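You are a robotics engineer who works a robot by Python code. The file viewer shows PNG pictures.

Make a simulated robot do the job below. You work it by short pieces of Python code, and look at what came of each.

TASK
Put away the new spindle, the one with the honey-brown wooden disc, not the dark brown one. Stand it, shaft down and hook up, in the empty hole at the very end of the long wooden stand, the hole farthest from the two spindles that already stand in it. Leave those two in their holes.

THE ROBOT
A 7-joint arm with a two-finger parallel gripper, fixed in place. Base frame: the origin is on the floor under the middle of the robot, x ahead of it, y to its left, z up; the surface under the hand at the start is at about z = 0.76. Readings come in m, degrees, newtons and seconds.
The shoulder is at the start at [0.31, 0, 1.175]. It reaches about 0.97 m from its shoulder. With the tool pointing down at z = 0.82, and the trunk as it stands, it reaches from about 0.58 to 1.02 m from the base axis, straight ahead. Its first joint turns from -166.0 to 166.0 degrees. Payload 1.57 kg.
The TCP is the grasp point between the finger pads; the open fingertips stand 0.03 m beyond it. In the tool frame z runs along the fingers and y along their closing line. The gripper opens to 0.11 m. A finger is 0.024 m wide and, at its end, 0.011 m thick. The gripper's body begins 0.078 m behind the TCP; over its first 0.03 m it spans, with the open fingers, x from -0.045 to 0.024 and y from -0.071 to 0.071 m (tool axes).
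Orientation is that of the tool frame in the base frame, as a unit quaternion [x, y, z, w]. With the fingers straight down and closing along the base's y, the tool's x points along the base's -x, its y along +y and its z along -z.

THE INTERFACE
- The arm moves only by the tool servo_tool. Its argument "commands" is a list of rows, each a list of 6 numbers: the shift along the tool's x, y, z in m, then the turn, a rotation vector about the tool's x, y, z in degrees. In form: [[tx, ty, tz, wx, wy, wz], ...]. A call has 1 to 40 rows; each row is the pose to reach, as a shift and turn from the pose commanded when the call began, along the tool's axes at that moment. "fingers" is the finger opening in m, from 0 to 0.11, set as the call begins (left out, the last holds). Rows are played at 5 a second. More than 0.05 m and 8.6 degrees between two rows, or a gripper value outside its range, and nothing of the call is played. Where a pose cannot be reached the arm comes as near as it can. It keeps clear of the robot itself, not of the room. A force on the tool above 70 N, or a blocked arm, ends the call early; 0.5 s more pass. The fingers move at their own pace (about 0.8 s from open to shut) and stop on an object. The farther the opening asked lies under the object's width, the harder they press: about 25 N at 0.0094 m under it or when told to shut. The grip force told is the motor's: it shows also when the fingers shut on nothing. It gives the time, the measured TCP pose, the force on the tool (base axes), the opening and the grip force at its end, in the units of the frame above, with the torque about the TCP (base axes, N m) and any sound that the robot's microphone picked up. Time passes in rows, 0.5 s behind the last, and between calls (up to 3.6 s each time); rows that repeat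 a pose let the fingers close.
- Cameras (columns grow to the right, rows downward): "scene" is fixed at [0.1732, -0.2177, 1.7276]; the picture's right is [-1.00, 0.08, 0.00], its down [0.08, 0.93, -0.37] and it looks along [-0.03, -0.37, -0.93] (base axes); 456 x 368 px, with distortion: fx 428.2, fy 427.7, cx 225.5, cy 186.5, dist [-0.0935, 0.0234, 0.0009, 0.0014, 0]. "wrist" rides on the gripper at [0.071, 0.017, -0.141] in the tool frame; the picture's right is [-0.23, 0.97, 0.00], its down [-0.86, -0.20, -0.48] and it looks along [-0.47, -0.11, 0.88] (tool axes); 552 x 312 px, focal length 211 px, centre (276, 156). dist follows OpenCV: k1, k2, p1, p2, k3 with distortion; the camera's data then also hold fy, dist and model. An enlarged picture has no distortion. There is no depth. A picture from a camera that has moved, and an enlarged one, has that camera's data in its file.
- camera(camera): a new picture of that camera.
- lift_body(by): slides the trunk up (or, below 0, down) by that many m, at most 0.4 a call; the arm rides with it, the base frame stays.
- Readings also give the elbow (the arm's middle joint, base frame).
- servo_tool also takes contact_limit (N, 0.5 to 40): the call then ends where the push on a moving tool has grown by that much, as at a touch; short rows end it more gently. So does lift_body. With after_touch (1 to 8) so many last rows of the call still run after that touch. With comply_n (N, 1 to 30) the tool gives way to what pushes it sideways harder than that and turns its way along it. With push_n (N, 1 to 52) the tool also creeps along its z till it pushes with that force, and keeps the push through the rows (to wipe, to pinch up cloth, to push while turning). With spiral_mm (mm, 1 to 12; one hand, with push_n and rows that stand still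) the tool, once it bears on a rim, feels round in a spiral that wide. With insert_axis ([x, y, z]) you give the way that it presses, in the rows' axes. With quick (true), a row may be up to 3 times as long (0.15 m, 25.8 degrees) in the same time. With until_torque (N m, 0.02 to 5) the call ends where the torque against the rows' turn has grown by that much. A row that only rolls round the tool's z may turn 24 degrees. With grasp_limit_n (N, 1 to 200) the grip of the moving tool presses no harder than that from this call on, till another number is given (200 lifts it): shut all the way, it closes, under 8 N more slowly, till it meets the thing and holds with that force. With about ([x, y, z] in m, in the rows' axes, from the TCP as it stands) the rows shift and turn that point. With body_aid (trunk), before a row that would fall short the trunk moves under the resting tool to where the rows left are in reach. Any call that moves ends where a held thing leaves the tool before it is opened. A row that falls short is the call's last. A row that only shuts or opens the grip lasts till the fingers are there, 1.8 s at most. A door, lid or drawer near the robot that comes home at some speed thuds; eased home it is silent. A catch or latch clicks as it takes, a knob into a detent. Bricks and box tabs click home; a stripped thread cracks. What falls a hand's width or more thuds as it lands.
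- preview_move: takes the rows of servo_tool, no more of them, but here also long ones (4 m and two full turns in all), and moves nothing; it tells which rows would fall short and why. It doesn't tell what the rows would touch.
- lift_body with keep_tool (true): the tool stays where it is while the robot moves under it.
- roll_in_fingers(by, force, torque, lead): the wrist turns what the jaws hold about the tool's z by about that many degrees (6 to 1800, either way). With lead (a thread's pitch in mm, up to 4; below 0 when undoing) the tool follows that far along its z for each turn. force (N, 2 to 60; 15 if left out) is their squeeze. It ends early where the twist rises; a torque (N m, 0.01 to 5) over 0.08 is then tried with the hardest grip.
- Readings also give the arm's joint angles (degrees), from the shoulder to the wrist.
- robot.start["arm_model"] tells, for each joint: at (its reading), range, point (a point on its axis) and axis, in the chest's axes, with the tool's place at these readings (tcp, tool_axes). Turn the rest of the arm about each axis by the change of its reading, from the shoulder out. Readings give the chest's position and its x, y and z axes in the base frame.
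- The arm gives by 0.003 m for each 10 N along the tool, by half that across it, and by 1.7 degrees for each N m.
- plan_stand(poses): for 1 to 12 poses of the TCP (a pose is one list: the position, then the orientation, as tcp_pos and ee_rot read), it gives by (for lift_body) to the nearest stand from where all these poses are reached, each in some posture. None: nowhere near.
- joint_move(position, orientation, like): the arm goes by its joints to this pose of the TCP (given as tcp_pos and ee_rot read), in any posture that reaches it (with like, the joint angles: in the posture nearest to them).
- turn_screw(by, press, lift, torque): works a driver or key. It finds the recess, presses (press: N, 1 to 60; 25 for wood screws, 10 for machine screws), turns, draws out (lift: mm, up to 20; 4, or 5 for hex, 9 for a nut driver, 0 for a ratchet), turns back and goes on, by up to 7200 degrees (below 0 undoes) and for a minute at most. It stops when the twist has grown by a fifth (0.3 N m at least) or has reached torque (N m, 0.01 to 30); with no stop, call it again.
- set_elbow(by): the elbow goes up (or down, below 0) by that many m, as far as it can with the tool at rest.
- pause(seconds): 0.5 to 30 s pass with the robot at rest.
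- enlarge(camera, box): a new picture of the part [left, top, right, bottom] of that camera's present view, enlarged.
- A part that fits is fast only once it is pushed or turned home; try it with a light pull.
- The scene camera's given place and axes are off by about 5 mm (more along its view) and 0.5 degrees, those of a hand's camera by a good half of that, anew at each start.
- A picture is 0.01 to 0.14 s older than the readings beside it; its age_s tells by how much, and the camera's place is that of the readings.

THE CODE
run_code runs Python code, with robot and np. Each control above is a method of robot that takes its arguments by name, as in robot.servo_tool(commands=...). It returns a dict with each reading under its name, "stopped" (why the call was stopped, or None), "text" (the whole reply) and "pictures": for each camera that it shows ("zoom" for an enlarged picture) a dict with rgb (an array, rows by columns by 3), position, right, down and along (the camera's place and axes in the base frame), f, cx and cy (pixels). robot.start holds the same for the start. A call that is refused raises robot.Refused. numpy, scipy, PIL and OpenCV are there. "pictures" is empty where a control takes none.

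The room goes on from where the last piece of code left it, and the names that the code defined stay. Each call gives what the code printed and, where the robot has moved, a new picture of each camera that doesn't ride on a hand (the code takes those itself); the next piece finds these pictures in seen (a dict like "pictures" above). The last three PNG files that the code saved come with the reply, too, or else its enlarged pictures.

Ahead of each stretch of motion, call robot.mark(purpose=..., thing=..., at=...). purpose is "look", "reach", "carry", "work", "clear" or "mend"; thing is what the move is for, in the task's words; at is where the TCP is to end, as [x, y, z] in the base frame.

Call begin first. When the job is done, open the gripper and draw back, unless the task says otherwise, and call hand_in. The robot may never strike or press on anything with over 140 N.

Request:
begin()

```text
The code runs in /workdir/runs/start0.
clock: 0.0
tcp_pos: [-0.0937, -0.3867, 1.0942]
ee_rot: [0.0, 1.0, 0.001, 0.001]
contact_force: [-0.9, 0.4, 0.4]
moment: [0.01, 0.06, 0.0]
opening: 0.1099
gripper_force: 0.0
joint angles: [95.6, 101.2, 78.0, 85.3, 79.5, 102.7, -3.3]
elbow: [0.2383, -0.37, 1.2575]
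trunk travel left (down, up): [-0.35, 0.26]
chest position: [0.3092, -0.0008, 1.1747]
chest axes: [[1.0, 0.0002, 0.0], [-0.0002, 1.0, 0.0008], [0.0, -0.0008, 1.0]]
at 0 s; pictures: scene
```

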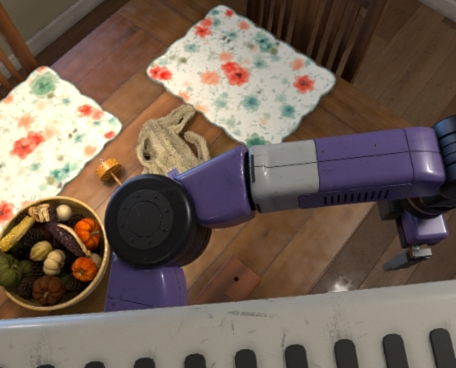

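```python
from PIL import Image
print(robot.start.keys())
print(robot.start['arm_model'])
def save(p,name,scale=1):
    im=Image.fromarray(np.asarray(p['rgb']).astype(np.uint8))
    if scale!=1: im=im.resize((im.width*scale,im.height*scale),Image.LANCZOS)
    im.save(name)
s=robot.camera(camera='scene'); w=robot.camera(camera='wrist')
save(s['pictures']['scene'],'s.png',3); save(w['pictures']['wrist'],'w.png',2)
for p in (s['pictures']['scene'],w['pictures']['wrist']):
    print({k:v for k,v in p.items() if k!='rgb'})
```

```text
dict_keys(['stopped', 'text', 'clock', 'tcp_pos', 'ee_rot', 'contact_force', 'moment', 'opening', 'gripper_force', 'joint angles', 'elbow', 'trunk travel left (down, up)', 'chest position', 'chest axes', 'pictures', 'arm_model'])
{'at': [95.62, 101.22, 77.97, 85.31, 79.51, 102.67, -3.28], 'range': [[-164.0, 164.0], [-84.0, 124.0], [-147.0, 147.0], [2.0, 147.0], [-164.0, 164.0], [-115.0, 115.0], [-172.0, 172.0]], 'point': [[0.0, 0.001, 0.1008], [0.0, 0.001, 0.0008], [-0.011, -0.1108, 0.0231], [-0.0735, -0.3663, 0.0831], [-0.1796, -0.3976, 0.1136], [-0.4037, -0.3847, 0.1642], [-0.4037, -0.3847, 0.0942]], 'axis': [[0.0, -0.0008, -1.0], [-0.9952, 0.0979, -0.0001], [-0.0961, -0.976, 0.1953], [-0.2261, -0.1697, -0.9592], [-0.974, 0.0561, 0.2196], [-0.0574, -0.9983, 0.0003], [-0.0004, -0.0003, -1.0]], 'slides': [False, False, False, False, False, False, False], 'tcp': [-0.4038, -0.3848, -0.0788], 'tool_axes': [[-1.0, 0.0003, 0.0004], [0.0003, 1.0, -0.0003], [-0.0004, -0.0003, -1.0]]}
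{'position': array([ 0.1732, -0.2177,  1.7276]), 'right': array([-0.9966,  0.0824,  0.    ]), 'down': array([ 0.0765,  0.9251, -0.3719]), 'along': array([-0.0307, -0.3707, -0.9283]), 'f': 428.2, 'cx': 225.5, 'cy': 186.5, 'fy': 427.7, 'dist': array([-0.0935,  0.0234,  0.0009,  0.0014,  0.    ]), 'model': 'radial', 'age_s': 0.014}
{'position': array([-0.1641, -0.3709,  1.2344]), 'right': array([2.276e-01, 9.737e-01, 4.000e-04]), 'down': array([ 0.8559, -0.2003,  0.4768]), 'along': array([ 0.4645, -0.1082, -0.879 ]), 'f': 210.9, 'cx': 276.0, 'cy': 156.0, 'age_s': 0.033}
at 0 s; pictures: s.png, w.png
```

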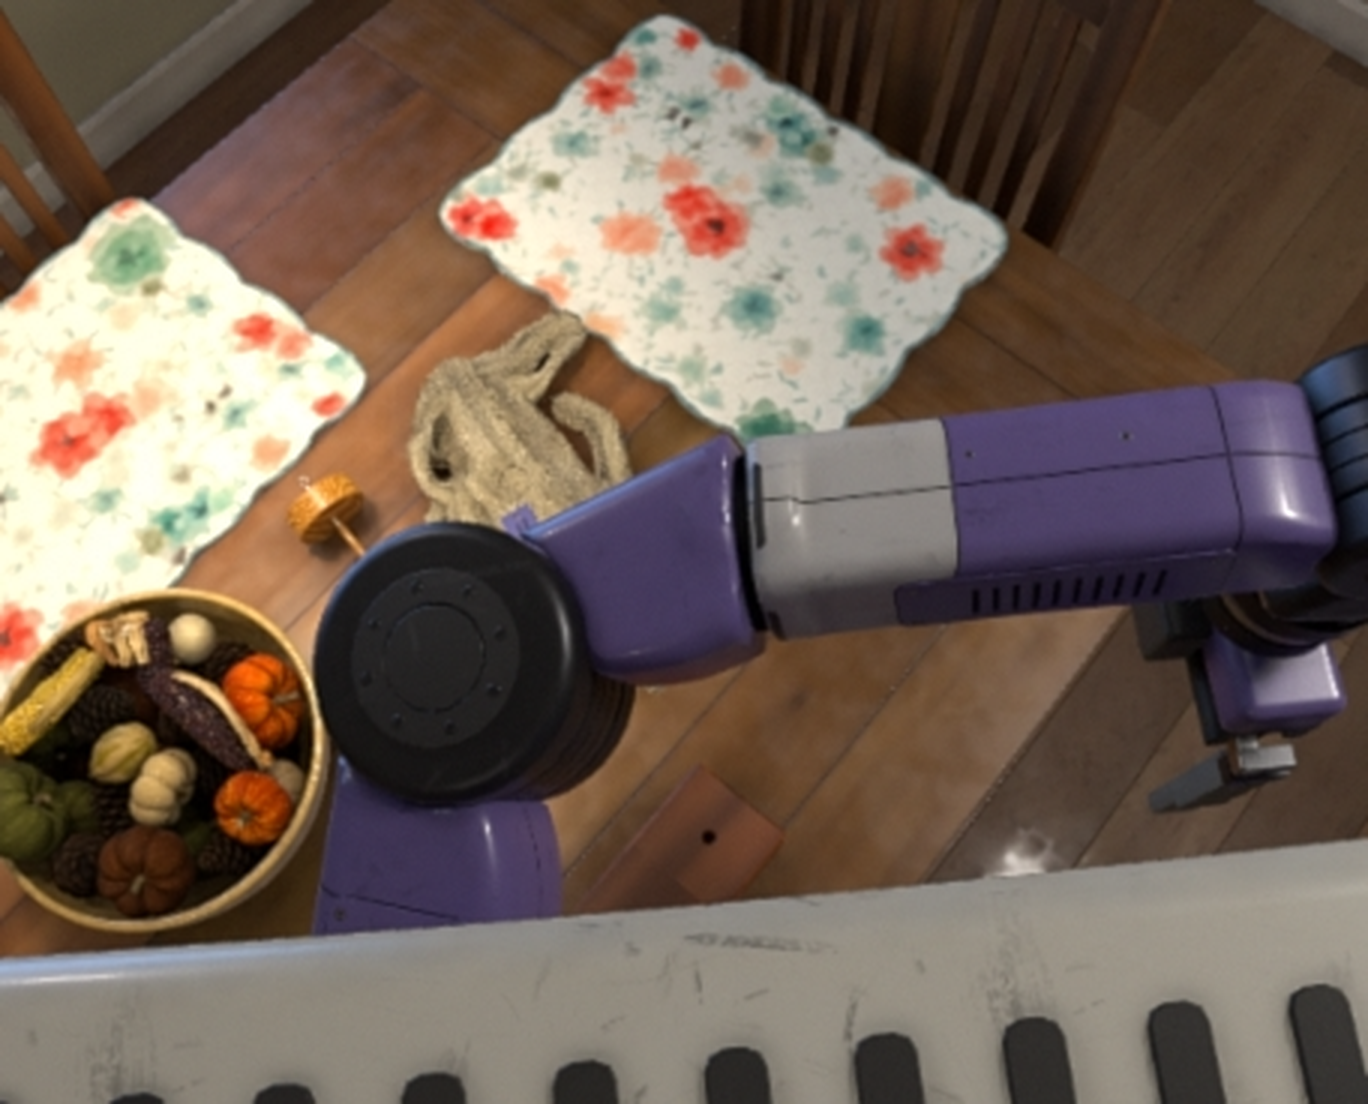

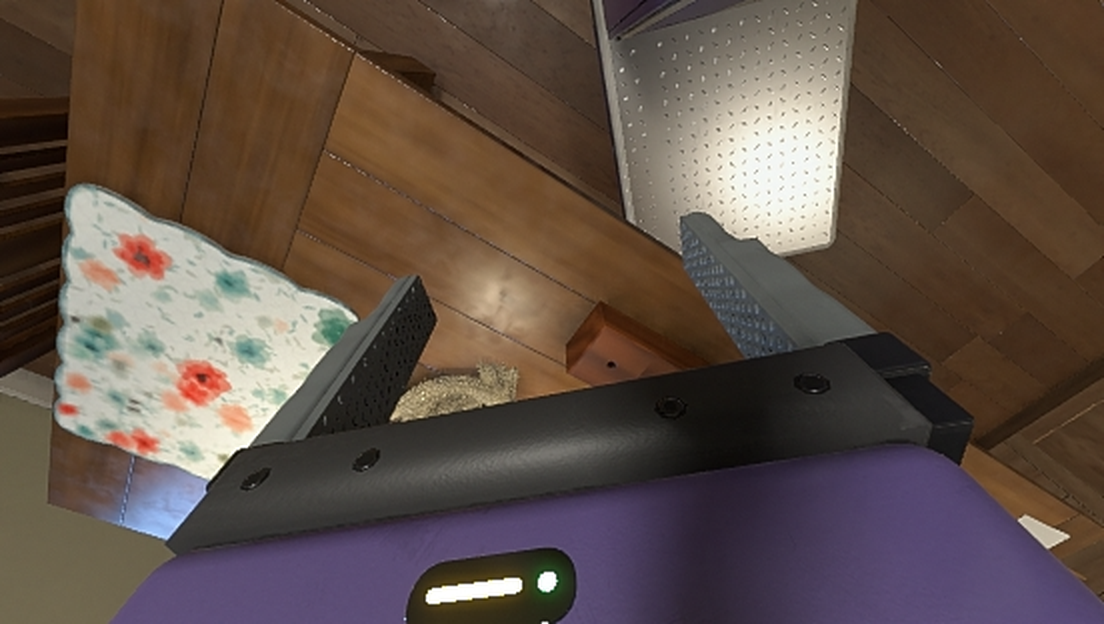

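```python
import cv2
from scipy.spatial.transform import Rotation as Rot
def ray(p,u,v):
    f=p['f']; fy=p.get('fy',f)
    if 'dist' in p and p['dist'] is not None:
        K=np.array([[f,0,p['cx']],[0,fy,p['cy']],[0,0,1]])
        x,y=cv2.undistortPoints(np.array([[[u,v]]],float),K,np.array(p['dist'],float))[0,0]
    else: x,y=(u-p['cx'])/f,(v-p['cy'])/fy
    d=np.array(p['along'])+x*np.array(p['right'])+y*np.array(p['down'])
    return np.array(p['position']),d/np.linalg.norm(d)
def onz(p,u,v,z):
    o,d=ray(p,u,v); return o+d*(z-o[2])/d[2]
def proj(p,P):
    q=np.array(P)-p['position']; z=q@p['along']; x=q@p['right']/z; y=q@p['down']/z
    if 'dist' in p and p['dist'] is not None:
        k1,k2,p1,p2,k3=p['dist']; r=x*x+y*y; s=1+k1*r+k2*r*r
        x,y=x*s+2*p1*x*y+p2*(r+2*x*x),y*s+p1*(r+2*y*y)+2*p2*x*y
    return np.array([p['cx']+p['f']*x,p['cy']+p.get('fy',p['f'])*y])
S0=s['pictures']['scene']; W0=w['pictures']['wrist']
print(onz(S0,108,170,0.785),onz(S0,120,185,0.775),onz(S0,236,279,0.80))
z1=robot.enlarge(camera='scene',box=[80,140,150,200])['pictures']['zoom']; save(z1,'z1.png')
z2=robot.enlarge(camera='scene',box=[180,240,280,320])['pictures']['zoom']; save(z2,'z2.png')
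z3=robot.enlarge(camera='wrist',box=[260,130,380,210])['pictures']['zoom']; save(z3,'z3.png')
for p in (z1,z2,z3): print({k:v for k,v in p.items() if k!='rgb'},p['rgb'].shape)
```

```text
[ 0.42293503 -0.66077763  0.785     ] [ 0.39540719 -0.62306362  0.775     ] [ 0.13775134 -0.37200282  0.8       ]
{'position': array([ 0.1732, -0.2177,  1.7276]), 'right': array([-0.9966,  0.0824,  0.    ]), 'down': array([ 0.0765,  0.9251, -0.3719]), 'along': array([-0.0307, -0.3707, -0.9283]), 'f': 2621.4, 'cx': 911.3, 'cy': 288.8, 'age_s': 0.014} (373, 456, 3)
{'position': array([ 0.1732, -0.2177,  1.7276]), 'right': array([-0.9966,  0.0824,  0.    ]), 'down': array([ 0.0765,  0.9251, -0.3719]), 'along': array([-0.0307, -0.3707, -0.9283]), 'f': 1934.0, 'cx': 207.7, 'cy': -239.6, 'age_s': 0.014} (373, 456, 3)
{'position': array([-0.1641, -0.3709,  1.2344]), 'right': array([2.276e-01, 9.737e-01, 4.000e-04]), 'down': array([ 0.8559, -0.2003,  0.4768]), 'along': array([ 0.4645, -0.1082, -0.879 ]), 'f': 822.6, 'cx': 104.4, 'cy': 101.4, 'age_s': 0.033} (312, 552, 3)
at 0 s; pictures: z1.png, z2.png, z3.png
```

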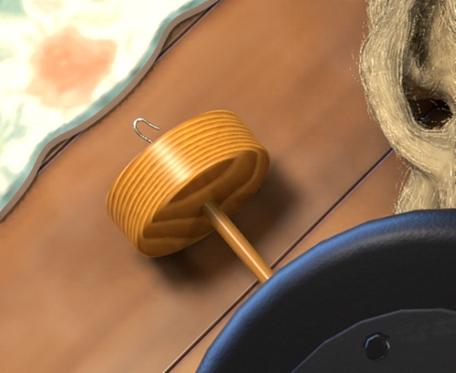

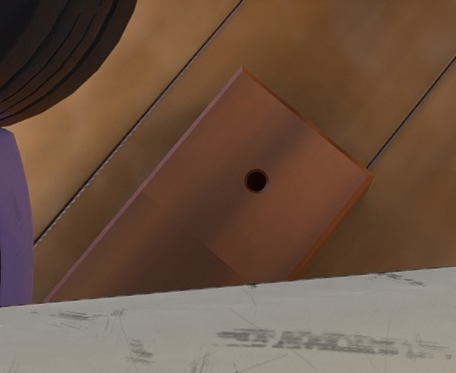

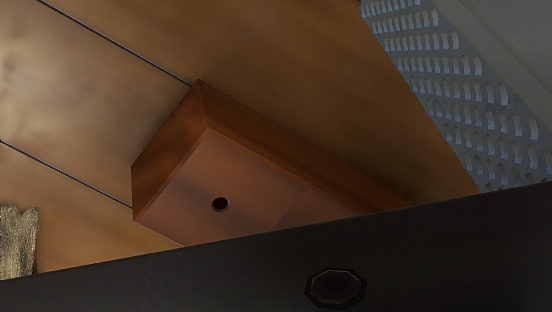

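```python
def tri(obs):
    A=np.zeros((3,3));b=np.zeros(3);rs=[ray(*o) for o in obs]
    for o,d in rs:
        M=np.eye(3)-np.outer(d,d);A+=M;b+=M@o
    P=np.linalg.solve(A,b)
    return P,[round(float(np.linalg.norm(np.cross(P-o,d))),4) for o,d in rs]
np.set_printoptions(precision=4,suppress=True)
print('hole',tri([(z2,256.5,180.5),(z3,220,204)]))
print('cornerA top',tri([(z2,243,68),(z3,134,221)]))
print('cornerB top',tri([(z2,369,176),(z3,209,127)]))
for z in (0.75,0.76):
  print(onz(z3,198,79,z),onz(z3,131,167,z))
print(robot.start['text'])
z4=robot.enlarge(camera='scene',box=[100,230,290,330])['pictures']['zoom']; save(z4,'z1.png',2)
z5=robot.enlarge(camera='scene',box=[120,90,240,190])['pictures']['zoom']; save(z5,'z2.png',2)
z6=robot.enlarge(camera='wrist',box=[170,140,300,220])['pictures']['zoom']; save(z6,'z3.png',2)
```

```text
hole (array([ 0.1382, -0.3685,  0.8235]), [0.0006, 0.0006])
cornerA top (array([ 0.1396, -0.4221,  0.8223]), [0.0008, 0.0008])
cornerB top (array([ 0.0855, -0.3664,  0.8196]), [0.0, 0.0])
[ 0.0896 -0.3665  0.75  ] [ 0.147  -0.4243  0.75  ]
[ 0.0843 -0.3666  0.76  ] [ 0.1406 -0.4232  0.76  ]
clock: 0.0
tcp_pos: [-0.0937, -0.3867, 1.0942]
ee_rot: [0.0, 1.0, 0.001, 0.001]
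contact_force: [-0.9, 0.4, 0.4]
moment: [0.01, 0.06, 0.0]
opening: 0.1099
gripper_force: 0.0
joint angles: [95.6, 101.2, 78.0, 85.3, 79.5, 102.7, -3.3]
elbow: [0.2383, -0.37, 1.2575]
trunk travel left (down, up): [-0.35, 0.26]
chest position: [0.3092, -0.0008, 1.1747]
chest axes: [[1.0, 0.0002, 0.0], [-0.0002, 1.0, 0.0008], [0.0, -0.0008, 1.0]]
at 0 s; pictures: z1.png, z2.png, z3.png
```

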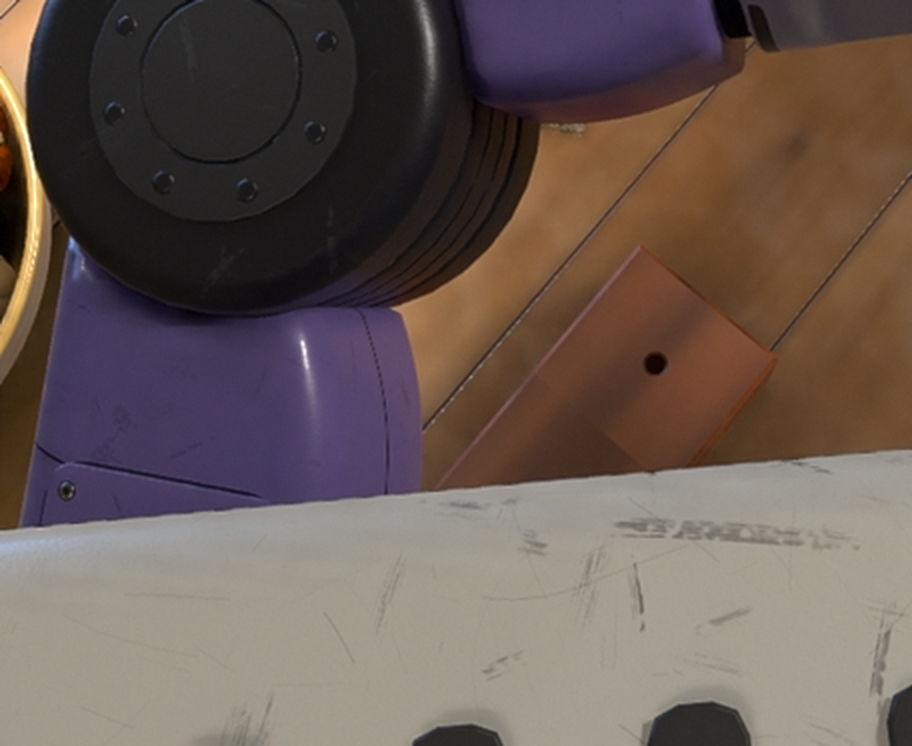

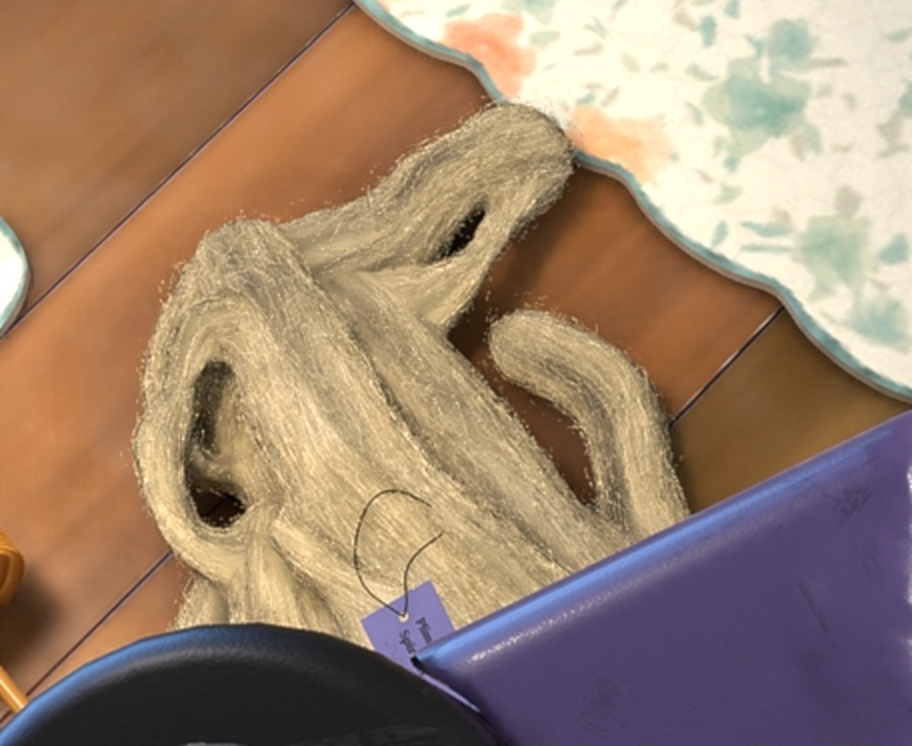

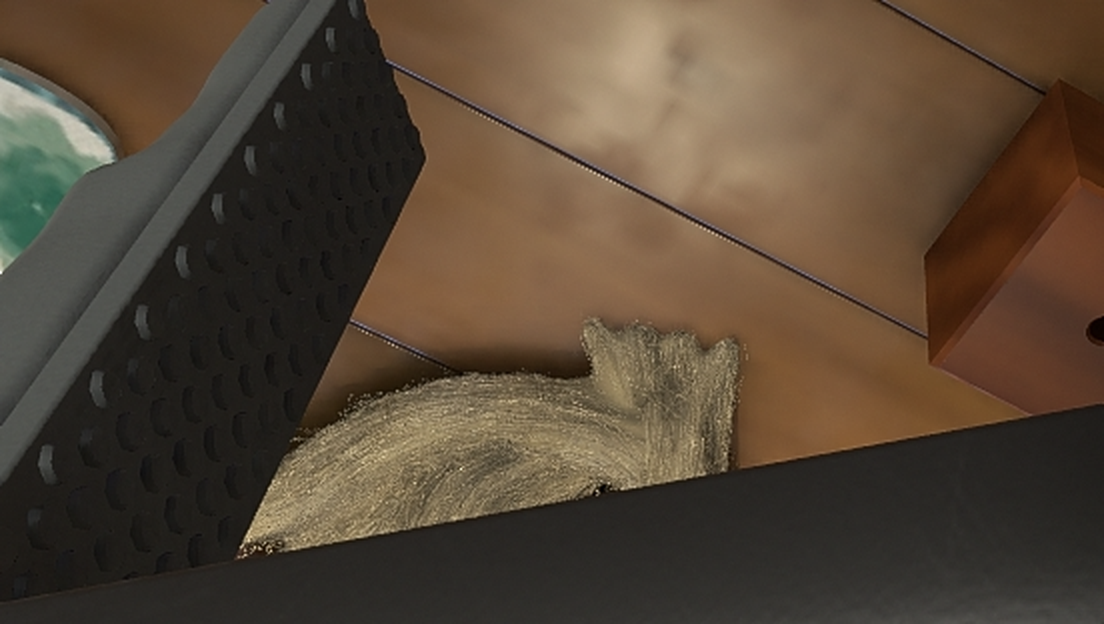

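```python
from scipy.optimize import least_squares
AM=robot.start['arm_model']
q0=np.array(AM['at']); PT=np.array(AM['point']); AX=np.array(AM['axis']); AX/=np.linalg.norm(AX,axis=1)[:,None]; RG=np.array(AM['range'])
CH=np.array(robot.start['chest position'])
def fk(q,ch=None):
    ch=CH if ch is None else np.array(ch)
    R=np.eye(3);t=np.zeros(3);pts=[]
    for i in range(7):
        pts.append(R@PT[i]+t+ch)
        Ri=Rot.from_rotvec(AX[i]*np.radians(q[i]-q0[i])).as_matrix()
        t=R@(PT[i]-Ri@PT[i])+t; R=R@Ri
    return R@np.array(AM['tcp'])+t+ch, R@np.array(AM['tool_axes']).T, np.array(pts)
def ik(P,Rm,qi,ch=None,ez=None,w=0.0002):
    def f(q):
        p,R,pts=fk(q,ch)
        r=[(p-P)*10,Rot.from_matrix(R@Rm.T).as_rotvec()*2,(q-qi)*w]
        if ez is not None: r.append([(pts[3][2]-ez)*1])
        return np.concatenate(r)
    r=least_squares(f,np.clip(qi,RG[:,0]+.01,RG[:,1]-.01),bounds=(RG[:,0],RG[:,1]))
    p,R,pts=fk(r.x,ch)
    return r.x,np.linalg.norm(p-P),np.degrees(Rot.from_matrix(R@Rm.T).magnitude()),pts
def unit(v): v=np.array(v,float); return v/np.linalg.norm(v)
def frame(z,x):
    z=unit(z); x=np.array(x,float); x=unit(x-z*(x@z)); return np.column_stack([x,np.cross(z,x),z])
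def simpath(poses,q,n=10,ez=None,ch=None,pr=True):
    for (Pa,Ra),(Pb,Rb) in zip(poses[:-1],poses[1:]):
        rv=Rot.from_matrix(Rb@Ra.T).as_rotvec(); worst=0
        for t in np.linspace(0,1,n+1)[1:]:
            q,e,a,pts=ik(Pa+(Pb-Pa)*t,Rot.from_rotvec(rv*t).as_matrix()@Ra,q,ch,ez); worst=max(worst,e*1000+a)
        if pr: print(' turn',round(np.degrees(np.linalg.norm(rv))),'q',q.round(0),'err',round(worst,1),'elbow',pts[3].round(2),'wrist',pts[5].round(2))
    return q
a=onz(z1,208,205,0.79); b=onz(z1,267,277,0.784); print(a,b,unit(b-a))
h=unit([*(b-a)[:2],0]); dn=np.array([0,0,-1.])
Pst=np.array(robot.start['tcp_pos']); Rst=Rot.from_quat(robot.start['ee_rot']).as_matrix()
G=a+h*0.05; G[2]=0.79
for sg in (1,-1):
  for lean in (0,15):
    for az in (160,185):
      l=np.radians(lean); Rg=frame(dn*np.cos(l)+h*np.sin(l),sg*h)
      el=np.radians(lean+9); zz=[np.cos(np.radians(az))*np.cos(el),np.sin(np.radians(az))*np.cos(el),-np.sin(el)]
      Rp=frame(zz,sg*dn)
      print(sg,lean,az)
      simpath([(Pst,Rst),(G+[0,0,.15],Rg),(G,Rg),(G+[0,0,.15],Rg),(np.array([.138,-.368,1.0]),Rp),(np.array([.138,-.368,.92]),Rp)],q0,ez=1.28)
```

```text
[ 0.4128 -0.6498  0.79  ] [ 0.391  -0.6201  0.784 ] [-0.5834  0.7962 -0.1604]
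1 0 160
 turn 54 q [ 52. 108. 116.  76.  65.  71. 115.] err 0.0 elbow [ 0.51 -0.31  1.28] wrist [ 0.38 -0.61  1.18]
 turn 0 q [ 65. 105. 147.  71.  46.  47. 124.] err 0.5 elbow [ 0.45 -0.35  1.24] wrist [ 0.38 -0.61  1.03]
 turn 0 q [ 52. 108. 116.  76.  64.  71. 115.] err 0.3 elbow [ 0.51 -0.31  1.28] wrist [ 0.38 -0.61  1.18]
 turn 154 q [ 47. 110. 133. 111. 151. -59. 140.] err 36.4 elbow [ 0.54 -0.29  1.28] wrist [ 0.36 -0.45  1.04]
 turn 0 q [ 56. 105. 147. 104. 144. -62. 153.] err 0.5 elbow [ 0.5  -0.32  1.24] wrist [ 0.36 -0.45  0.96]
1 0 185
 turn 54 q [ 52. 108. 116.  76.  65.  71. 115.] err 0.0 elbow [ 0.51 -0.31  1.28] wrist [ 0.38 -0.61  1.18]
 turn 0 q [ 65. 105. 147.  71.  46.  47. 124.] err 0.5 elbow [ 0.45 -0.35  1.24] wrist [ 0.38 -0.61  1.03]
 turn 0 q [ 52. 108. 116.  76.  64.  71. 115.] err 0.3 elbow [ 0.51 -0.31  1.28] wrist [ 0.38 -0.61  1.18]
 turn 136 q [ 36. 110. 132. 129. 123. -37. 164.] err 0.1 elbow [ 0.59 -0.24  1.28] wrist [ 0.38 -0.35  1.04]
 turn 0 q [ 42. 102. 141. 122. 123. -40. 172.] err 1.4 elbow [ 0.58 -0.27  1.22] wrist [ 0.38 -0.35  0.96]
1 15 160
 turn 56 q [ 62. 110. 136.  57.  34.  78. 136.] err 0.0 elbow [ 0.46 -0.34  1.28] wrist [ 0.42 -0.66  1.17]
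 turn 0 q [ 67.  97. 147.  51.  30.  67. 141.] err 1.6 elbow [ 0.44 -0.36  1.19] wrist [ 0.42 -0.66  1.03]
 turn 0 q [ 63. 110. 137.  57.  33.  78. 136.] err 1.4 elbow [ 0.46 -0.34  1.28] wrist [ 0.42 -0.66  1.17]
 turn 154 q [ 44. 115. 126. 115. 164. -47. 125.] err 32.0 elbow [ 0.54 -0.27  1.31] wrist [ 0.35 -0.44  1.1 ]
 turn 0 q [ 52. 110. 138. 111. 157. -46. 139.] err 0.3 elbow [ 0.52 -0.31  1.28] wrist [ 0.35 -0.44  1.02]
1 15 185
 turn 56 q [ 62. 110. 136.  57.  34.  78. 136.] err 0.0 elbow [ 0.46 -0.34  1.28] wrist [ 0.42 -0.66  1.17]
 turn 0 q [ 67.  97. 147.  51.  30.  67. 141.] err 1.6 elbow [ 0.44 -0.36  1.19] wrist [ 0.42 -0.66  1.03]
 turn 0 q [ 63. 110. 137.  57.  33.  78. 136.] err 1.4 elbow [ 0.46 -0.34  1.28] wrist [ 0.42 -0.66  1.17]
 turn 136 q [ 29. 108. 117. 133. 159. -16. 122.] err 11.6 elbow [ 0.61 -0.21  1.28] wrist [ 0.36 -0.35  1.1 ]
 turn 0 q [ 43. 110. 137. 128. 118. -26. 169.] err 0.0 elbow [ 0.56 -0.27  1.28] wrist [ 0.36 -0.35  1.02]
-1 0 160
 turn 126 q [ 52. 108. 116.  76.  64.  71. -65.] err 0.0 elbow [ 0.51 -0.31  1.28] wrist [ 0.38 -0.61  1.18]
 turn 0 q [ 65. 105. 147.  71.  46.  47. -56.] err 0.5 elbow [ 0.45 -0.35  1.24] wrist [ 0.38 -0.61  1.03]
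 turn 0 q [ 52. 108. 116.  76.  64.  71. -65.] err 0.3 elbow [ 0.51 -0.31  1.28] wrist [ 0.38 -0.61  1.18]
 turn 154 q [ 47. 110. 133. 111. -29.  59. 140.] err 0.0 elbow [ 0.54 -0.29  1.28] wrist [ 0.36 -0.45  1.04]
 turn 0 q [ 56. 105. 147. 104. -36.  62. 153.] err 0.5 elbow [ 0.5  -0.32  1.24] wrist [ 0.36 -0.45  0.96]
-1 0 185
 turn 126 q [ 52. 108. 116.  76.  64.  71. -65.] err 0.0 elbow [ 0.51 -0.31  1.28] wrist [ 0.38 -0.61  1.18]
 turn 0 q [ 65. 105. 147.  71.  46.  47. -56.] err 0.5 elbow [ 0.45 -0.35  1.24] wrist [ 0.38 -0.61  1.03]
 turn 0 q [ 52. 108. 116.  76.  64.  71. -65.] err 0.3 elbow [ 0.51 -0.31  1.28] wrist [ 0.38 -0.61  1.18]
 turn 136 q [ 36. 110. 132. 129. 123. -37. -15.] err 0.1 elbow [ 0.59 -0.24  1.28] wrist [ 0.38 -0.35  1.04]
 turn 0 q [ 47. 105. 147. 122. 115. -46.  -2.] err 0.5 elbow [ 0.55 -0.29  1.25] wrist [ 0.38 -0.35  0.96]
-1 15 160
 turn 127 q [ 62. 110. 136.  57.  34.  78. -44.] err 0.0 elbow [ 0.46 -0.34  1.28] wrist [ 0.42 -0.66  1.17]
 turn 0 q [ 67.  97. 147.  51.  30.  67. -39.] err 1.6 elbow [ 0.44 -0.36  1.19] wrist [ 0.42 -0.66  1.03]
 turn 0 q [ 63. 110. 137.  57.  33.  78. -44.] err 1.4 elbow [ 0.46 -0.34  1.28] wrist [ 0.42 -0.66  1.17]
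 turn 154 q [ 40. 109. 119. 115.  -4.  46. 114.] err 0.0 elbow [ 0.57 -0.26  1.28] wrist [ 0.35 -0.44  1.1 ]
 turn 0 q [ 52. 110. 138. 111. -23.  46. 139.] err 0.0 elbow [ 0.52 -0.31  1.28] wrist [ 0.35 -0.44  1.02]
-1 15 185
 turn 127 q [ 62. 110. 136.  57.  34.  78. -44.] err 0.0 elbow [ 0.46 -0.34  1.28] wrist [ 0.42 -0.66  1.17]
 turn 0 q [ 67.  97. 147.  51.  30.  67. -39.] err 1.6 elbow [ 0.44 -0.36  1.19] wrist [ 0.42 -0.66  1.03]
 turn 0 q [ 63. 110. 137.  57.  33.  78. -44.] err 1.4 elbow [ 0.46 -0.34  1.28] wrist [ 0.42 -0.66  1.17]
 turn 136 q [ 29. 108. 117. 133. -20.  16. 121.] err 0.0 elbow [ 0.61 -0.21  1.28] wrist [ 0.36 -0.35  1.1 ]
 turn 0 q [ 43. 110. 137. 128. -62.  26. 170.] err 0.0 elbow [ 0.56 -0.27  1.28] wrist [ 0.36 -0.35  1.02]
at 0 s; pictures: none, as the robot has not moved
```

```python
CMD=[Pst.copy(),Rst.copy()]   # pose last commanded
LOG=[]
def rows_for(poses):
    P0,R0=CMD
    return [[*map(float,R0.T@(P-P0)),*map(float,np.degrees(Rot.from_matrix(R0.T@R).as_rotvec()))] for P,R in poses]
def path(way,v=0.035,w=6.5,nmin=3):
    # smooth Bezier through control poses (first is the pose now), eased at both ends
    Ps=[CMD[0]]+[np.array(p,float) for p,_ in way]; Rs=[CMD[1]]+[r for _,r in way]
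    def ev(t):
        P=list(Ps);R=list(Rs)
        while len(P)>1:
            P=[a+(b-a)*t for a,b in zip(P[:-1],P[1:])]
            R=[Rot.from_rotvec(Rot.from_matrix(b@a.T).as_rotvec()*t).as_matrix()@a for a,b in zip(R[:-1],R[1:])]
        return P[0],R[0]
    ts=np.linspace(0,1,101);E=[ev(t) for t in ts]
    c=np.r_[0,np.cumsum([max(np.linalg.norm(b[0]-a[0])/v,np.degrees(Rot.from_matrix(b[1]@a[1].T).magnitude())/w,1e-9) for a,b in zip(E[:-1],E[1:])])]
    n=max(nmin,int(np.ceil(c[-1]))+2)
    sp=np.array([min(1,(i+1)/3,(n-i)/3) for i in range(n)]); u=np.cumsum(sp)/sp.sum()
    return [ev(np.interp(x*c[-1],c,ts)) for x in u]
def show(r):
    print({k:r[k] for k in r if k in ('stopped','clock','tcp_pos','ee_rot','contact_force','moment','opening','gripper_force','joint angles','elbow','chest position','sound')})
def play(poses,**kw):
    r=robot.servo_tool(commands=rows_for(poses),**kw); LOG.append(r)
    if r['stopped'] is None: CMD[0],CMD[1]=poses[-1][0].copy(),poses[-1][1].copy()
    else: CMD[0],CMD[1]=np.array(r['tcp_pos']),Rot.from_quat(r['ee_rot']).as_matrix()
    print(r['text'])
    print('dev',np.array(r['tcp_pos'])-poses[-1][0],np.degrees(Rot.from_matrix(Rot.from_quat(r['ee_rot']).as_matrix()@poses[-1][1].T).as_rotvec()))
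    return r
def Rz(d): return Rot.from_euler('z',d,degrees=True).as_matrix()
P1=np.array([0.12,-0.48,1.09]); R1=Rz(-22)@Rst
ps=path([(P1,R1)])
print(robot.preview_move(commands=rows_for(ps))['text'])
robot.mark(purpose='reach',thing='new spindle with the honey-brown disc',at=P1.tolist())
r=play(ps)
W1=robot.camera(camera='wrist')['pictures']['wrist']; save(W1,'w.png',2)
```

```text
every row is in reach
clock: 2.8
tcp_pos: [0.1202, -0.4801, 1.0906]
ee_rot: [0.189, 0.982, 0.0, -0.002]
contact_force: [-0.4, -0.5, -0.6]
moment: [-0.01, -0.03, -0.02]
opening: 0.1099
gripper_force: 0.1
joint angles: [65.7, 102.5, 77.9, 96.0, 76.2, 100.2, 37.5]
elbow: [0.4281, -0.3531, 1.2632]
joints allow a turn about the tool's z of: [130.0, -90.0]
trunk travel left (down, up): [-0.35, 0.26]
chest position: [0.3095, -0.0009, 1.1742]
chest axes: [[1.0, 0.0001, -0.0002], [-0.0001, 1.0, 0.0009], [0.0002, -0.0009, 1.0]]
dev [ 0.0002 -0.0001  0.0006] [-0.0199  0.374   0.2118]
at 3 s; pictures: scene, w.png
```

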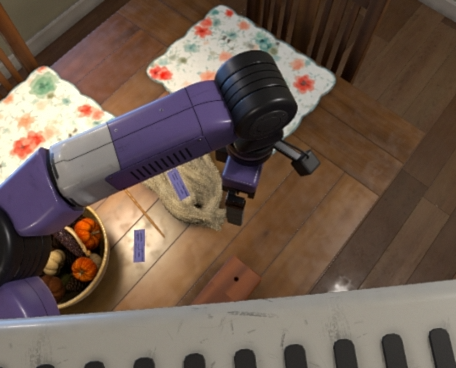

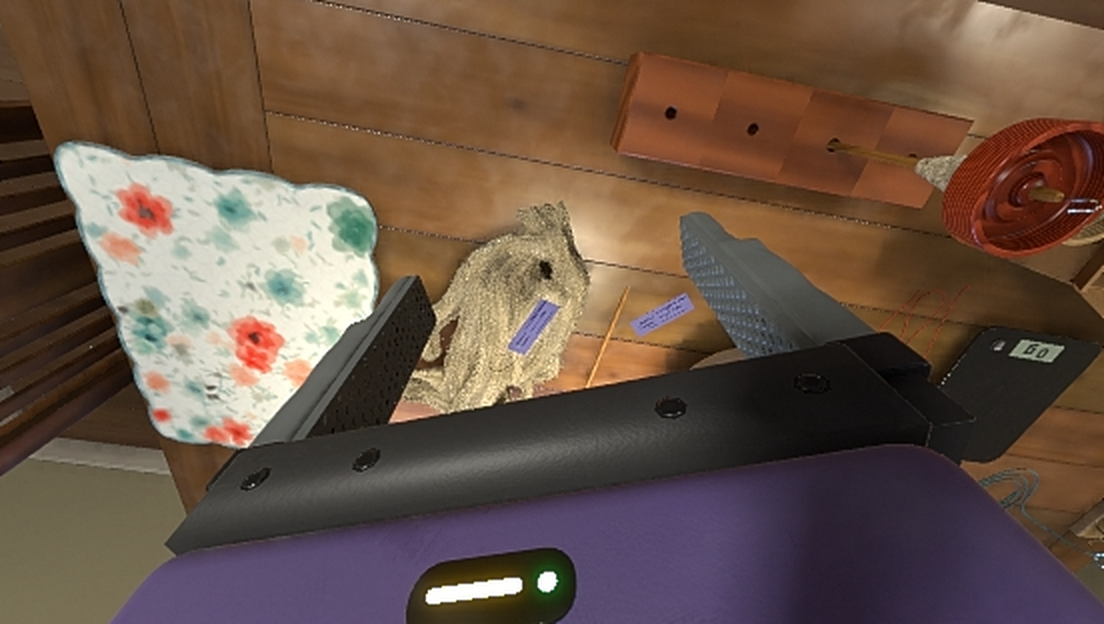

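```python
def zoom(cam,box,name,sc=2):
    p=robot.enlarge(camera=cam,box=box)['pictures']['zoom']; save(p,name,sc); return p
a1=zoom('wrist',[295,10,495,123],'z1.png')
a2=zoom('wrist',[402,45,552,135],'z2.png')
a3=zoom('scene',[110,175,190,245],'z3.png')
a4=robot.enlarge(camera='wrist',box=[250,130,370,200])['pictures']['zoom']
```

```text
at 3 s; pictures: z1.png, z2.png, z3.png
```

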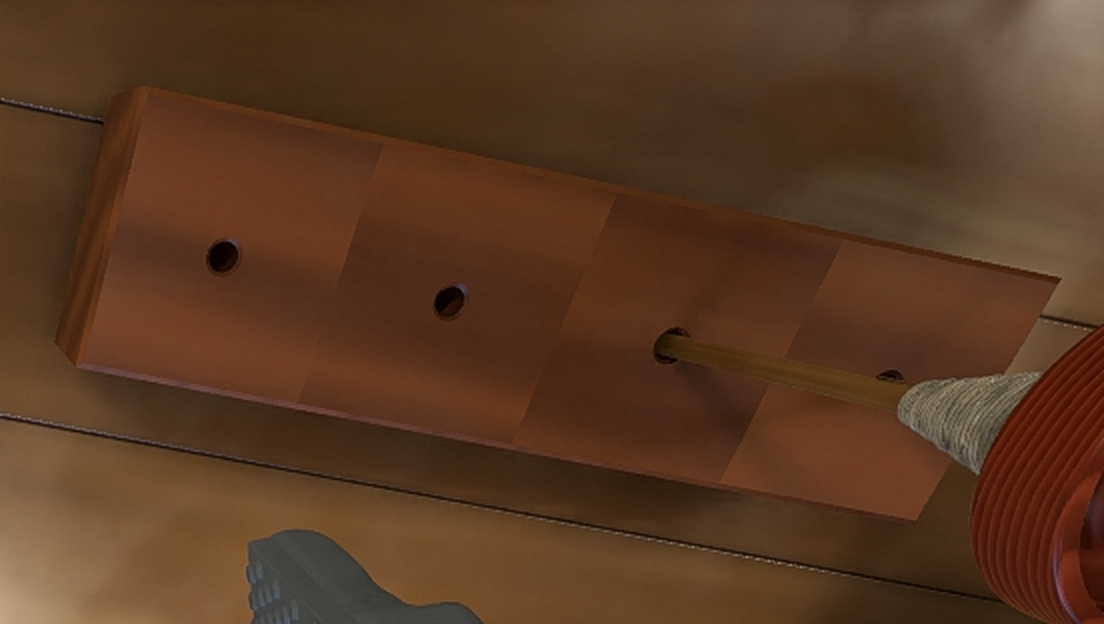

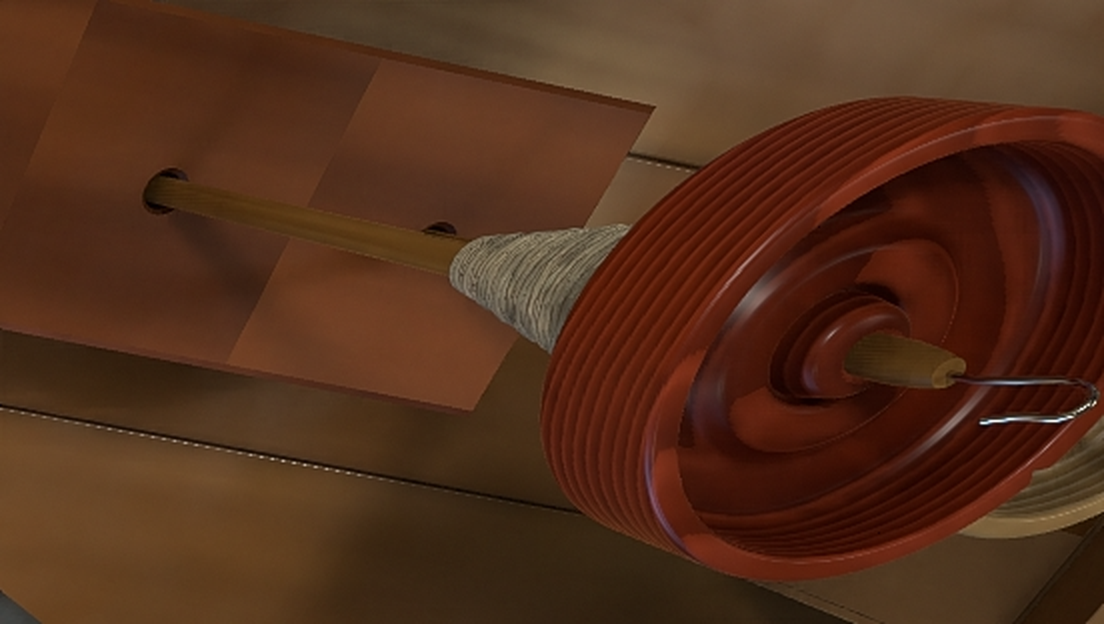

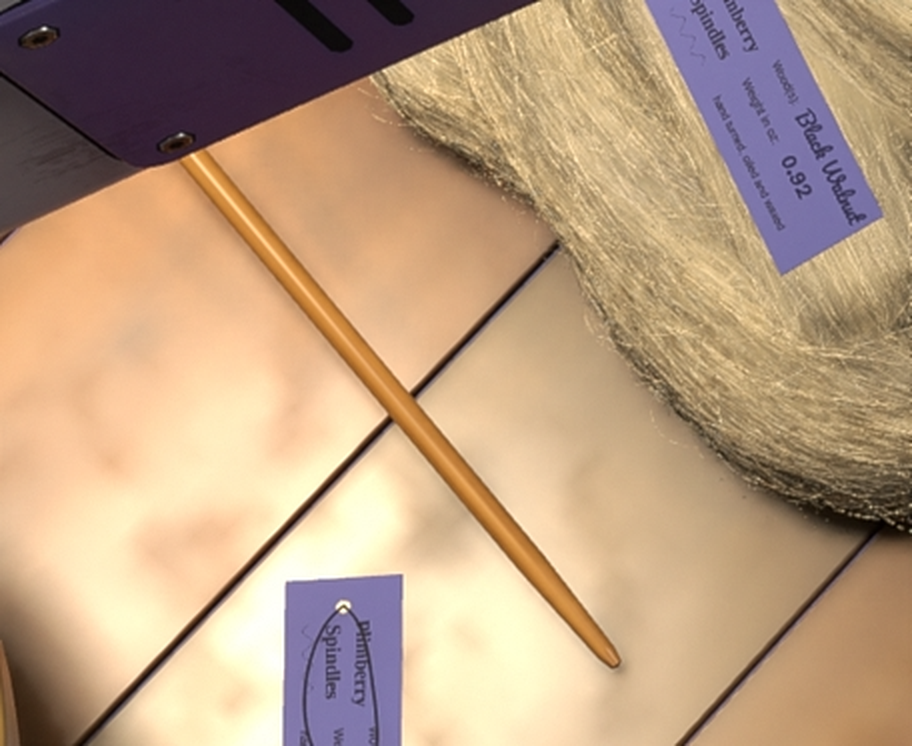

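```python
save(a4,'z4.png',2)
a5=zoom('wrist',[432,190,552,300],'z5.png')
a6=zoom('scene',[200,110,340,235],'z6.png')
```

```text
at 3 s; pictures: z4.png, z5.png, z6.png
```

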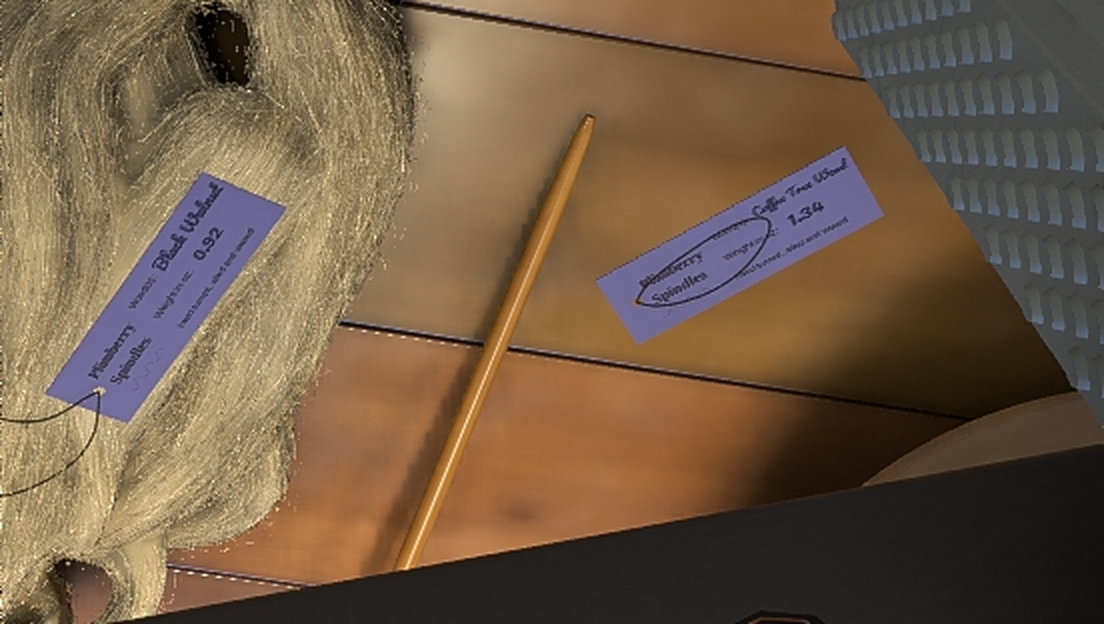

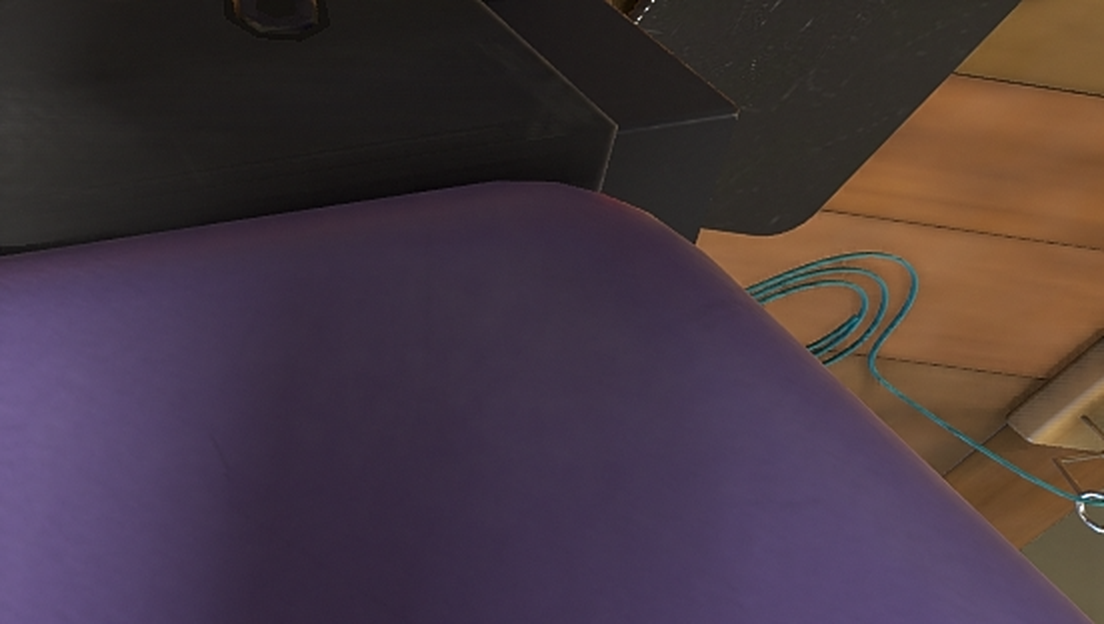

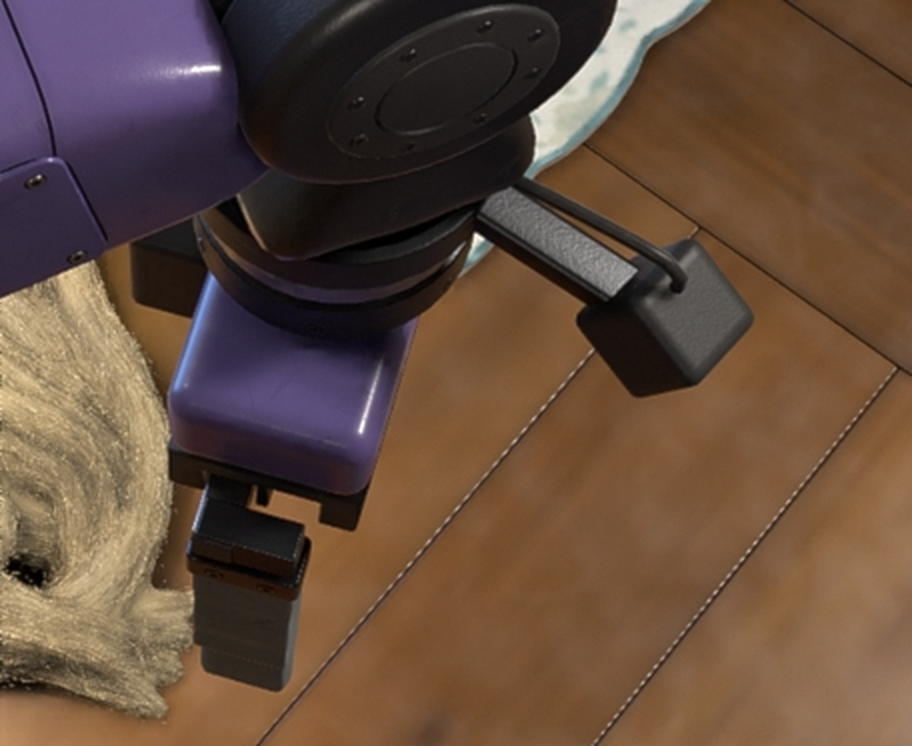

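```python
print('hole all',tri([(z2,256.5,180.5),(z3,220,204),(a1,223.5/2,256.5/2)]))
print('hole wrist only',tri([(z3,220,204),(a1,223.5/2,256.5/2)]))
for U,V in ((223.5,256.5),(451,302),(672,346),(888,388)): print(onz(a1,U/2,V/2,0.822))
tipw=tri([(a3,617/2,664/2),(a4,589/2,117/2)]);print('tip',tipw)
print('tag corners',tri([(a3,286/2,581/2),(a4,885/2,214/2)]),tri([(a3,286/2,581/2),(a4,638/2,345/2)]),tri([(a3,403/2,574/2),(a4,596/2,282/2)]))
# shaft line from two planes
def plane(p,uv1,uv2):
    o,d1=ray(p,*uv1);_,d2=ray(p,*uv2); return o,unit(np.cross(d1,d2))
def line2(pl1,pl2,near):
    d=unit(np.cross(pl1[1],pl2[1]))
    P=np.linalg.solve(np.array([pl1[1],pl2[1],d]),[pl1[1]@pl1[0],pl2[1]@pl2[0],d@near]); return P,d
print(line2(plane(a3,(617/2,664/2),(196/2,158/2)),plane(a4,(589/2,117/2),(405/2,566/2)),tipw[0]))
# top of the standing spindle
o,d=ray(a2,1095/2,400/2); H3=onz(a1,336,173,0.822)
t=((H3-o)[:2]@d[:2])/(d[:2]@d[:2]); print('hook top',o+d*t)
o,d=ray(a2,860/2,350/2); t=((H3-o)[:2]@d[:2])/(d[:2]@d[:2]); print('disc',o+d*t)
print('disc edges',onz(z1,123,228,0.79),onz(z1,252,135,0.79),np.linalg.norm(onz(z1,123,228,0.79)-onz(z1,252,135,0.79)),'hook',onz(z1,137,120,0.796))
print('bowl',[onz(S0,u,v,0.85) for u,v in ((110,255),(55,197),(95,213),(50,310))])
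```

```text
hole all (array([ 0.1384, -0.3682,  0.824 ]), [0.0004, 0.0009, 0.0008])
hole wrist only (array([ 0.1387, -0.3683,  0.8236]), [0.0008, 0.0008])
[ 0.1393 -0.3672  0.822 ]
[ 0.1934 -0.313   0.822 ]
[ 0.2477 -0.2585  0.822 ]
[ 0.3022 -0.2035  0.822 ]
tip (array([ 0.2924, -0.4876,  0.7631]), [0.0009, 0.0009])
tag corners (array([ 0.3288, -0.4582,  0.8547]), [0.029, 0.029]) (array([ 0.3648, -0.5127,  0.7627]), [0.0009, 0.0009]) (array([ 0.3389, -0.512 ,  0.7632]), [0.0009, 0.0009])
(array([ 0.2926, -0.4876,  0.7623]), array([ 0.5899, -0.7954,  0.1395]))
hook top [ 0.2478 -0.2586  1.0352]
disc [ 0.248  -0.2589  1.004 ]
disc edges [ 0.4456 -0.6428  0.79  ] [ 0.3961 -0.6787  0.79  ] 0.06122654584389422 hook [ 0.4397 -0.686   0.796 ]
bowl [array([ 0.398, -0.434,  0.85 ]), array([ 0.5239, -0.5745,  0.85  ]), array([ 0.4323, -0.5297,  0.85  ]), array([ 0.5203, -0.3292,  0.85  ])]
at 3 s; pictures: none, as the robot has not moved
```

```python
TIP=np.array([0.2924,-0.4876,0.7631]); up=unit([0.5899,-0.7954,0.1395]); sdir=-up; h=unit([*sdir[:2],0])
HOLE=np.array([0.1386,-0.3681,0.823])
qn=np.array(r['joint angles'])
def segd(a,b,c,d):
    t=np.linspace(0,1,40)[:,None];A=a+(b-a)*t;B=c+(d-c)*t
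    return np.linalg.norm(A[:,None]-B[None],axis=2).min()
L=0.14
SP=[np.array([0.248,-0.2585,1.0]),np.array([0.302,-0.2035,1.0])]
for lean in (10,20):
    l=np.radians(lean); Rg=frame(dn*np.cos(l)+h*np.sin(l),h); G=TIP+up*L-Rg[:,2]*0.015
    print('lean',lean)
    qg=simpath([tuple(CMD),(G+[0,0,.1],Rg),(G,Rg),(G+[0,0,.12],Rg)],qn,ez=1.27)
    el=np.radians(lean+8)
    for az in (-54,-20,15,50,80,100,120,135,150):
        zz=[np.cos(np.radians(az))*np.cos(el),np.sin(np.radians(az))*np.cos(el),-np.sin(el)]
        Rp=frame(zz,dn); Pp=HOLE+[0,0,L+0.01]-Rp[:,2]*0.015
        q=qg.copy();worst=0
        for t in np.linspace(0,1,16)[1:]:
            Rt=Rz((az+53.4)*t)@Rot.from_rotvec(np.cross(h,dn)*np.radians(82)*t).as_matrix()@Rg
            q,e,a_,pts=ik((G+[0,0,.12])*(1-t)+Pp*t,Rt,q,ez=1.28);worst=max(worst,e*1000+a_)
        los=[segd(S0['position'],HOLE,pts[i],pts[j]) for i,j in ((1,3),(3,5))]
        q2,e2,a2_,pts2=ik(Pp-[0,0,.065],Rp,q,ez=1.28)
        print(az,q.round(0),round(worst,1),'|',q2.round(0),round(e2*1000+a2_,1),'elbow',pts[3].round(2),'los',np.round(los,2))
```

```text
lean 10
 turn 33 q [ 58. 108. 131.  67.  45.  69. 127.] err 0.0 elbow [ 0.48 -0.33  1.27] wrist [ 0.4  -0.63  1.14]
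 turn 0 q [ 66. 102. 147.  62.  34.  58. 135.] err 0.6 elbow [ 0.45 -0.35  1.23] wrist [ 0.4  -0.63  1.04]
 turn 0 q [ 56. 108. 125.  67.  49.  73. 125.] err 0.5 elbow [ 0.49 -0.33  1.27] wrist [ 0.4  -0.63  1.16]
-54 [110. 113. 133. 129.  98. 115.   1.] 0.2 | [121. 111. 147. 125.  98. 104.  -5.] 0.0 elbow [ 0.16 -0.33  1.3 ] los [0.02 0.02]
-20 [112. 112. 136. 103.  74. 115.   1.] 0.1 | [120. 108. 147.  99.  72. 105.   1.] 0.2 elbow [ 0.15 -0.33  1.29] los [0.01 0.04]
15 [114. 111. 147.  80.  49. 115.   1.] 4.0 | [114. 102. 147.  74.  52. 115.   0.] 0.8 elbow [ 0.14 -0.33  1.28] los [0.01 0.04]
50 [103. 109. 147.  70.  27. 115. -13.] 18.0 | [104. 100. 147.  63.  31. 115. -12.] 12.7 elbow [ 0.2  -0.36  1.27] los [0.07 0.08]
80 [ 93. 105. 147.  64.   8. 115. -27.] 5.5 | [ 95.  96. 147.  57.  12. 115. -26.] 2.3 elbow [ 0.27 -0.37  1.24] los [0.12 0.14]
100 [ 84. 107. 147.  70.  -3. 107. -35.] 0.4 | [ 85.  99. 147.  65.   1. 105. -34.] 1.2 elbow [ 0.32 -0.37  1.25] los [0.17 0.18]
120 [ 75. 111. 147.  82. -13.  92. -39.] 0.1 | [ 75. 103. 147.  77.  -9.  90. -38.] 0.7 elbow [ 0.39 -0.36  1.28] los [0.21 0.23]
135 [ 62. 110. 138.  92. -13.  78. -46.] 0.0 | [ 68. 105. 147.  88. -16.  78. -38.] 0.4 elbow [ 0.46 -0.34  1.28] los [0.26 0.26]
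150 [ 51. 110. 132. 103. -15.  63. -49.] 0.0 | [ 60. 108. 147.  99. -25.  65. -35.] 0.2 elbow [ 0.52 -0.3   1.28] los [0.3  0.26]
lean 20
 turn 37 q [ 67. 106. 147.  52.  22.  78. 142.] err 0.3 elbow [ 0.44 -0.35  1.25] wrist [ 0.43 -0.67  1.13]
 turn 0 q [ 68.  95. 147.  46.  26.  73. 144.] err 1.9 elbow [ 0.43 -0.36  1.18] wrist [ 0.43 -0.67  1.03]
 turn 0 q [ 67. 108. 147.  52.  22.  80. 142.] err 1.6 elbow [ 0.44 -0.35  1.26] wrist [ 0.43 -0.67  1.15]
-54 [ 99. 111. 120. 132. 101. 115.   7.] 0.2 | [108. 110. 134. 128. 103. 106.   1.] 0.0 elbow [ 0.22 -0.35  1.3 ] los [0.08 0.01]
-20 [103. 111. 124. 107.  77. 115.   0.] 0.1 | [111. 110. 138. 104.  76. 103.   0.] 0.0 elbow [ 0.2  -0.35  1.29] los [0.06 0.04]
15 [104. 110. 132.  85.  54. 115.  -5.] 0.0 | [112. 108. 147.  81.  50. 104.  -0.] 0.2 elbow [ 0.19 -0.35  1.28] los [0.05 0.06]
50 [103. 110. 147.  70.  28. 113. -12.] 0.0 | [104. 103. 147.  66.  31. 109. -12.] 0.7 elbow [ 0.21 -0.35  1.28] los [0.07 0.08]
80 [ 92. 111. 147.  70.  10. 107. -27.] 0.0 | [ 93. 103. 147.  66.  14. 104. -26.] 0.7 elbow [ 0.27 -0.37  1.28] los [0.13 0.14]
100 [ 79. 110. 138.  77.   6.  98. -40.] 0.0 | [ 84. 105. 147.  73.   4.  94. -34.] 0.5 elbow [ 0.35 -0.37  1.28] los [0.19 0.2 ]
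120 [ 65. 109. 130.  87.   3.  84. -52.] 0.0 | [ 75. 109. 147.  84.  -6.  81. -39.] 0.1 elbow [ 0.44 -0.35  1.28] los [0.25 0.24]
135 [ 55. 109. 125.  97.   2.  71. -60.] 0.0 | [ 66. 110. 143.  94. -10.  68. -43.] 0.0 elbow [ 0.49 -0.32  1.28] los [0.28 0.25]
150 [ 46. 109. 121. 107.   1.  56. -65.] 0.0 | [ 55. 110. 138. 104. -12.  54. -48.] 0.0 elbow [ 0.54 -0.29  1.28] los [0.31 0.24]
at 3 s; pictures: none, as the robot has not moved
```

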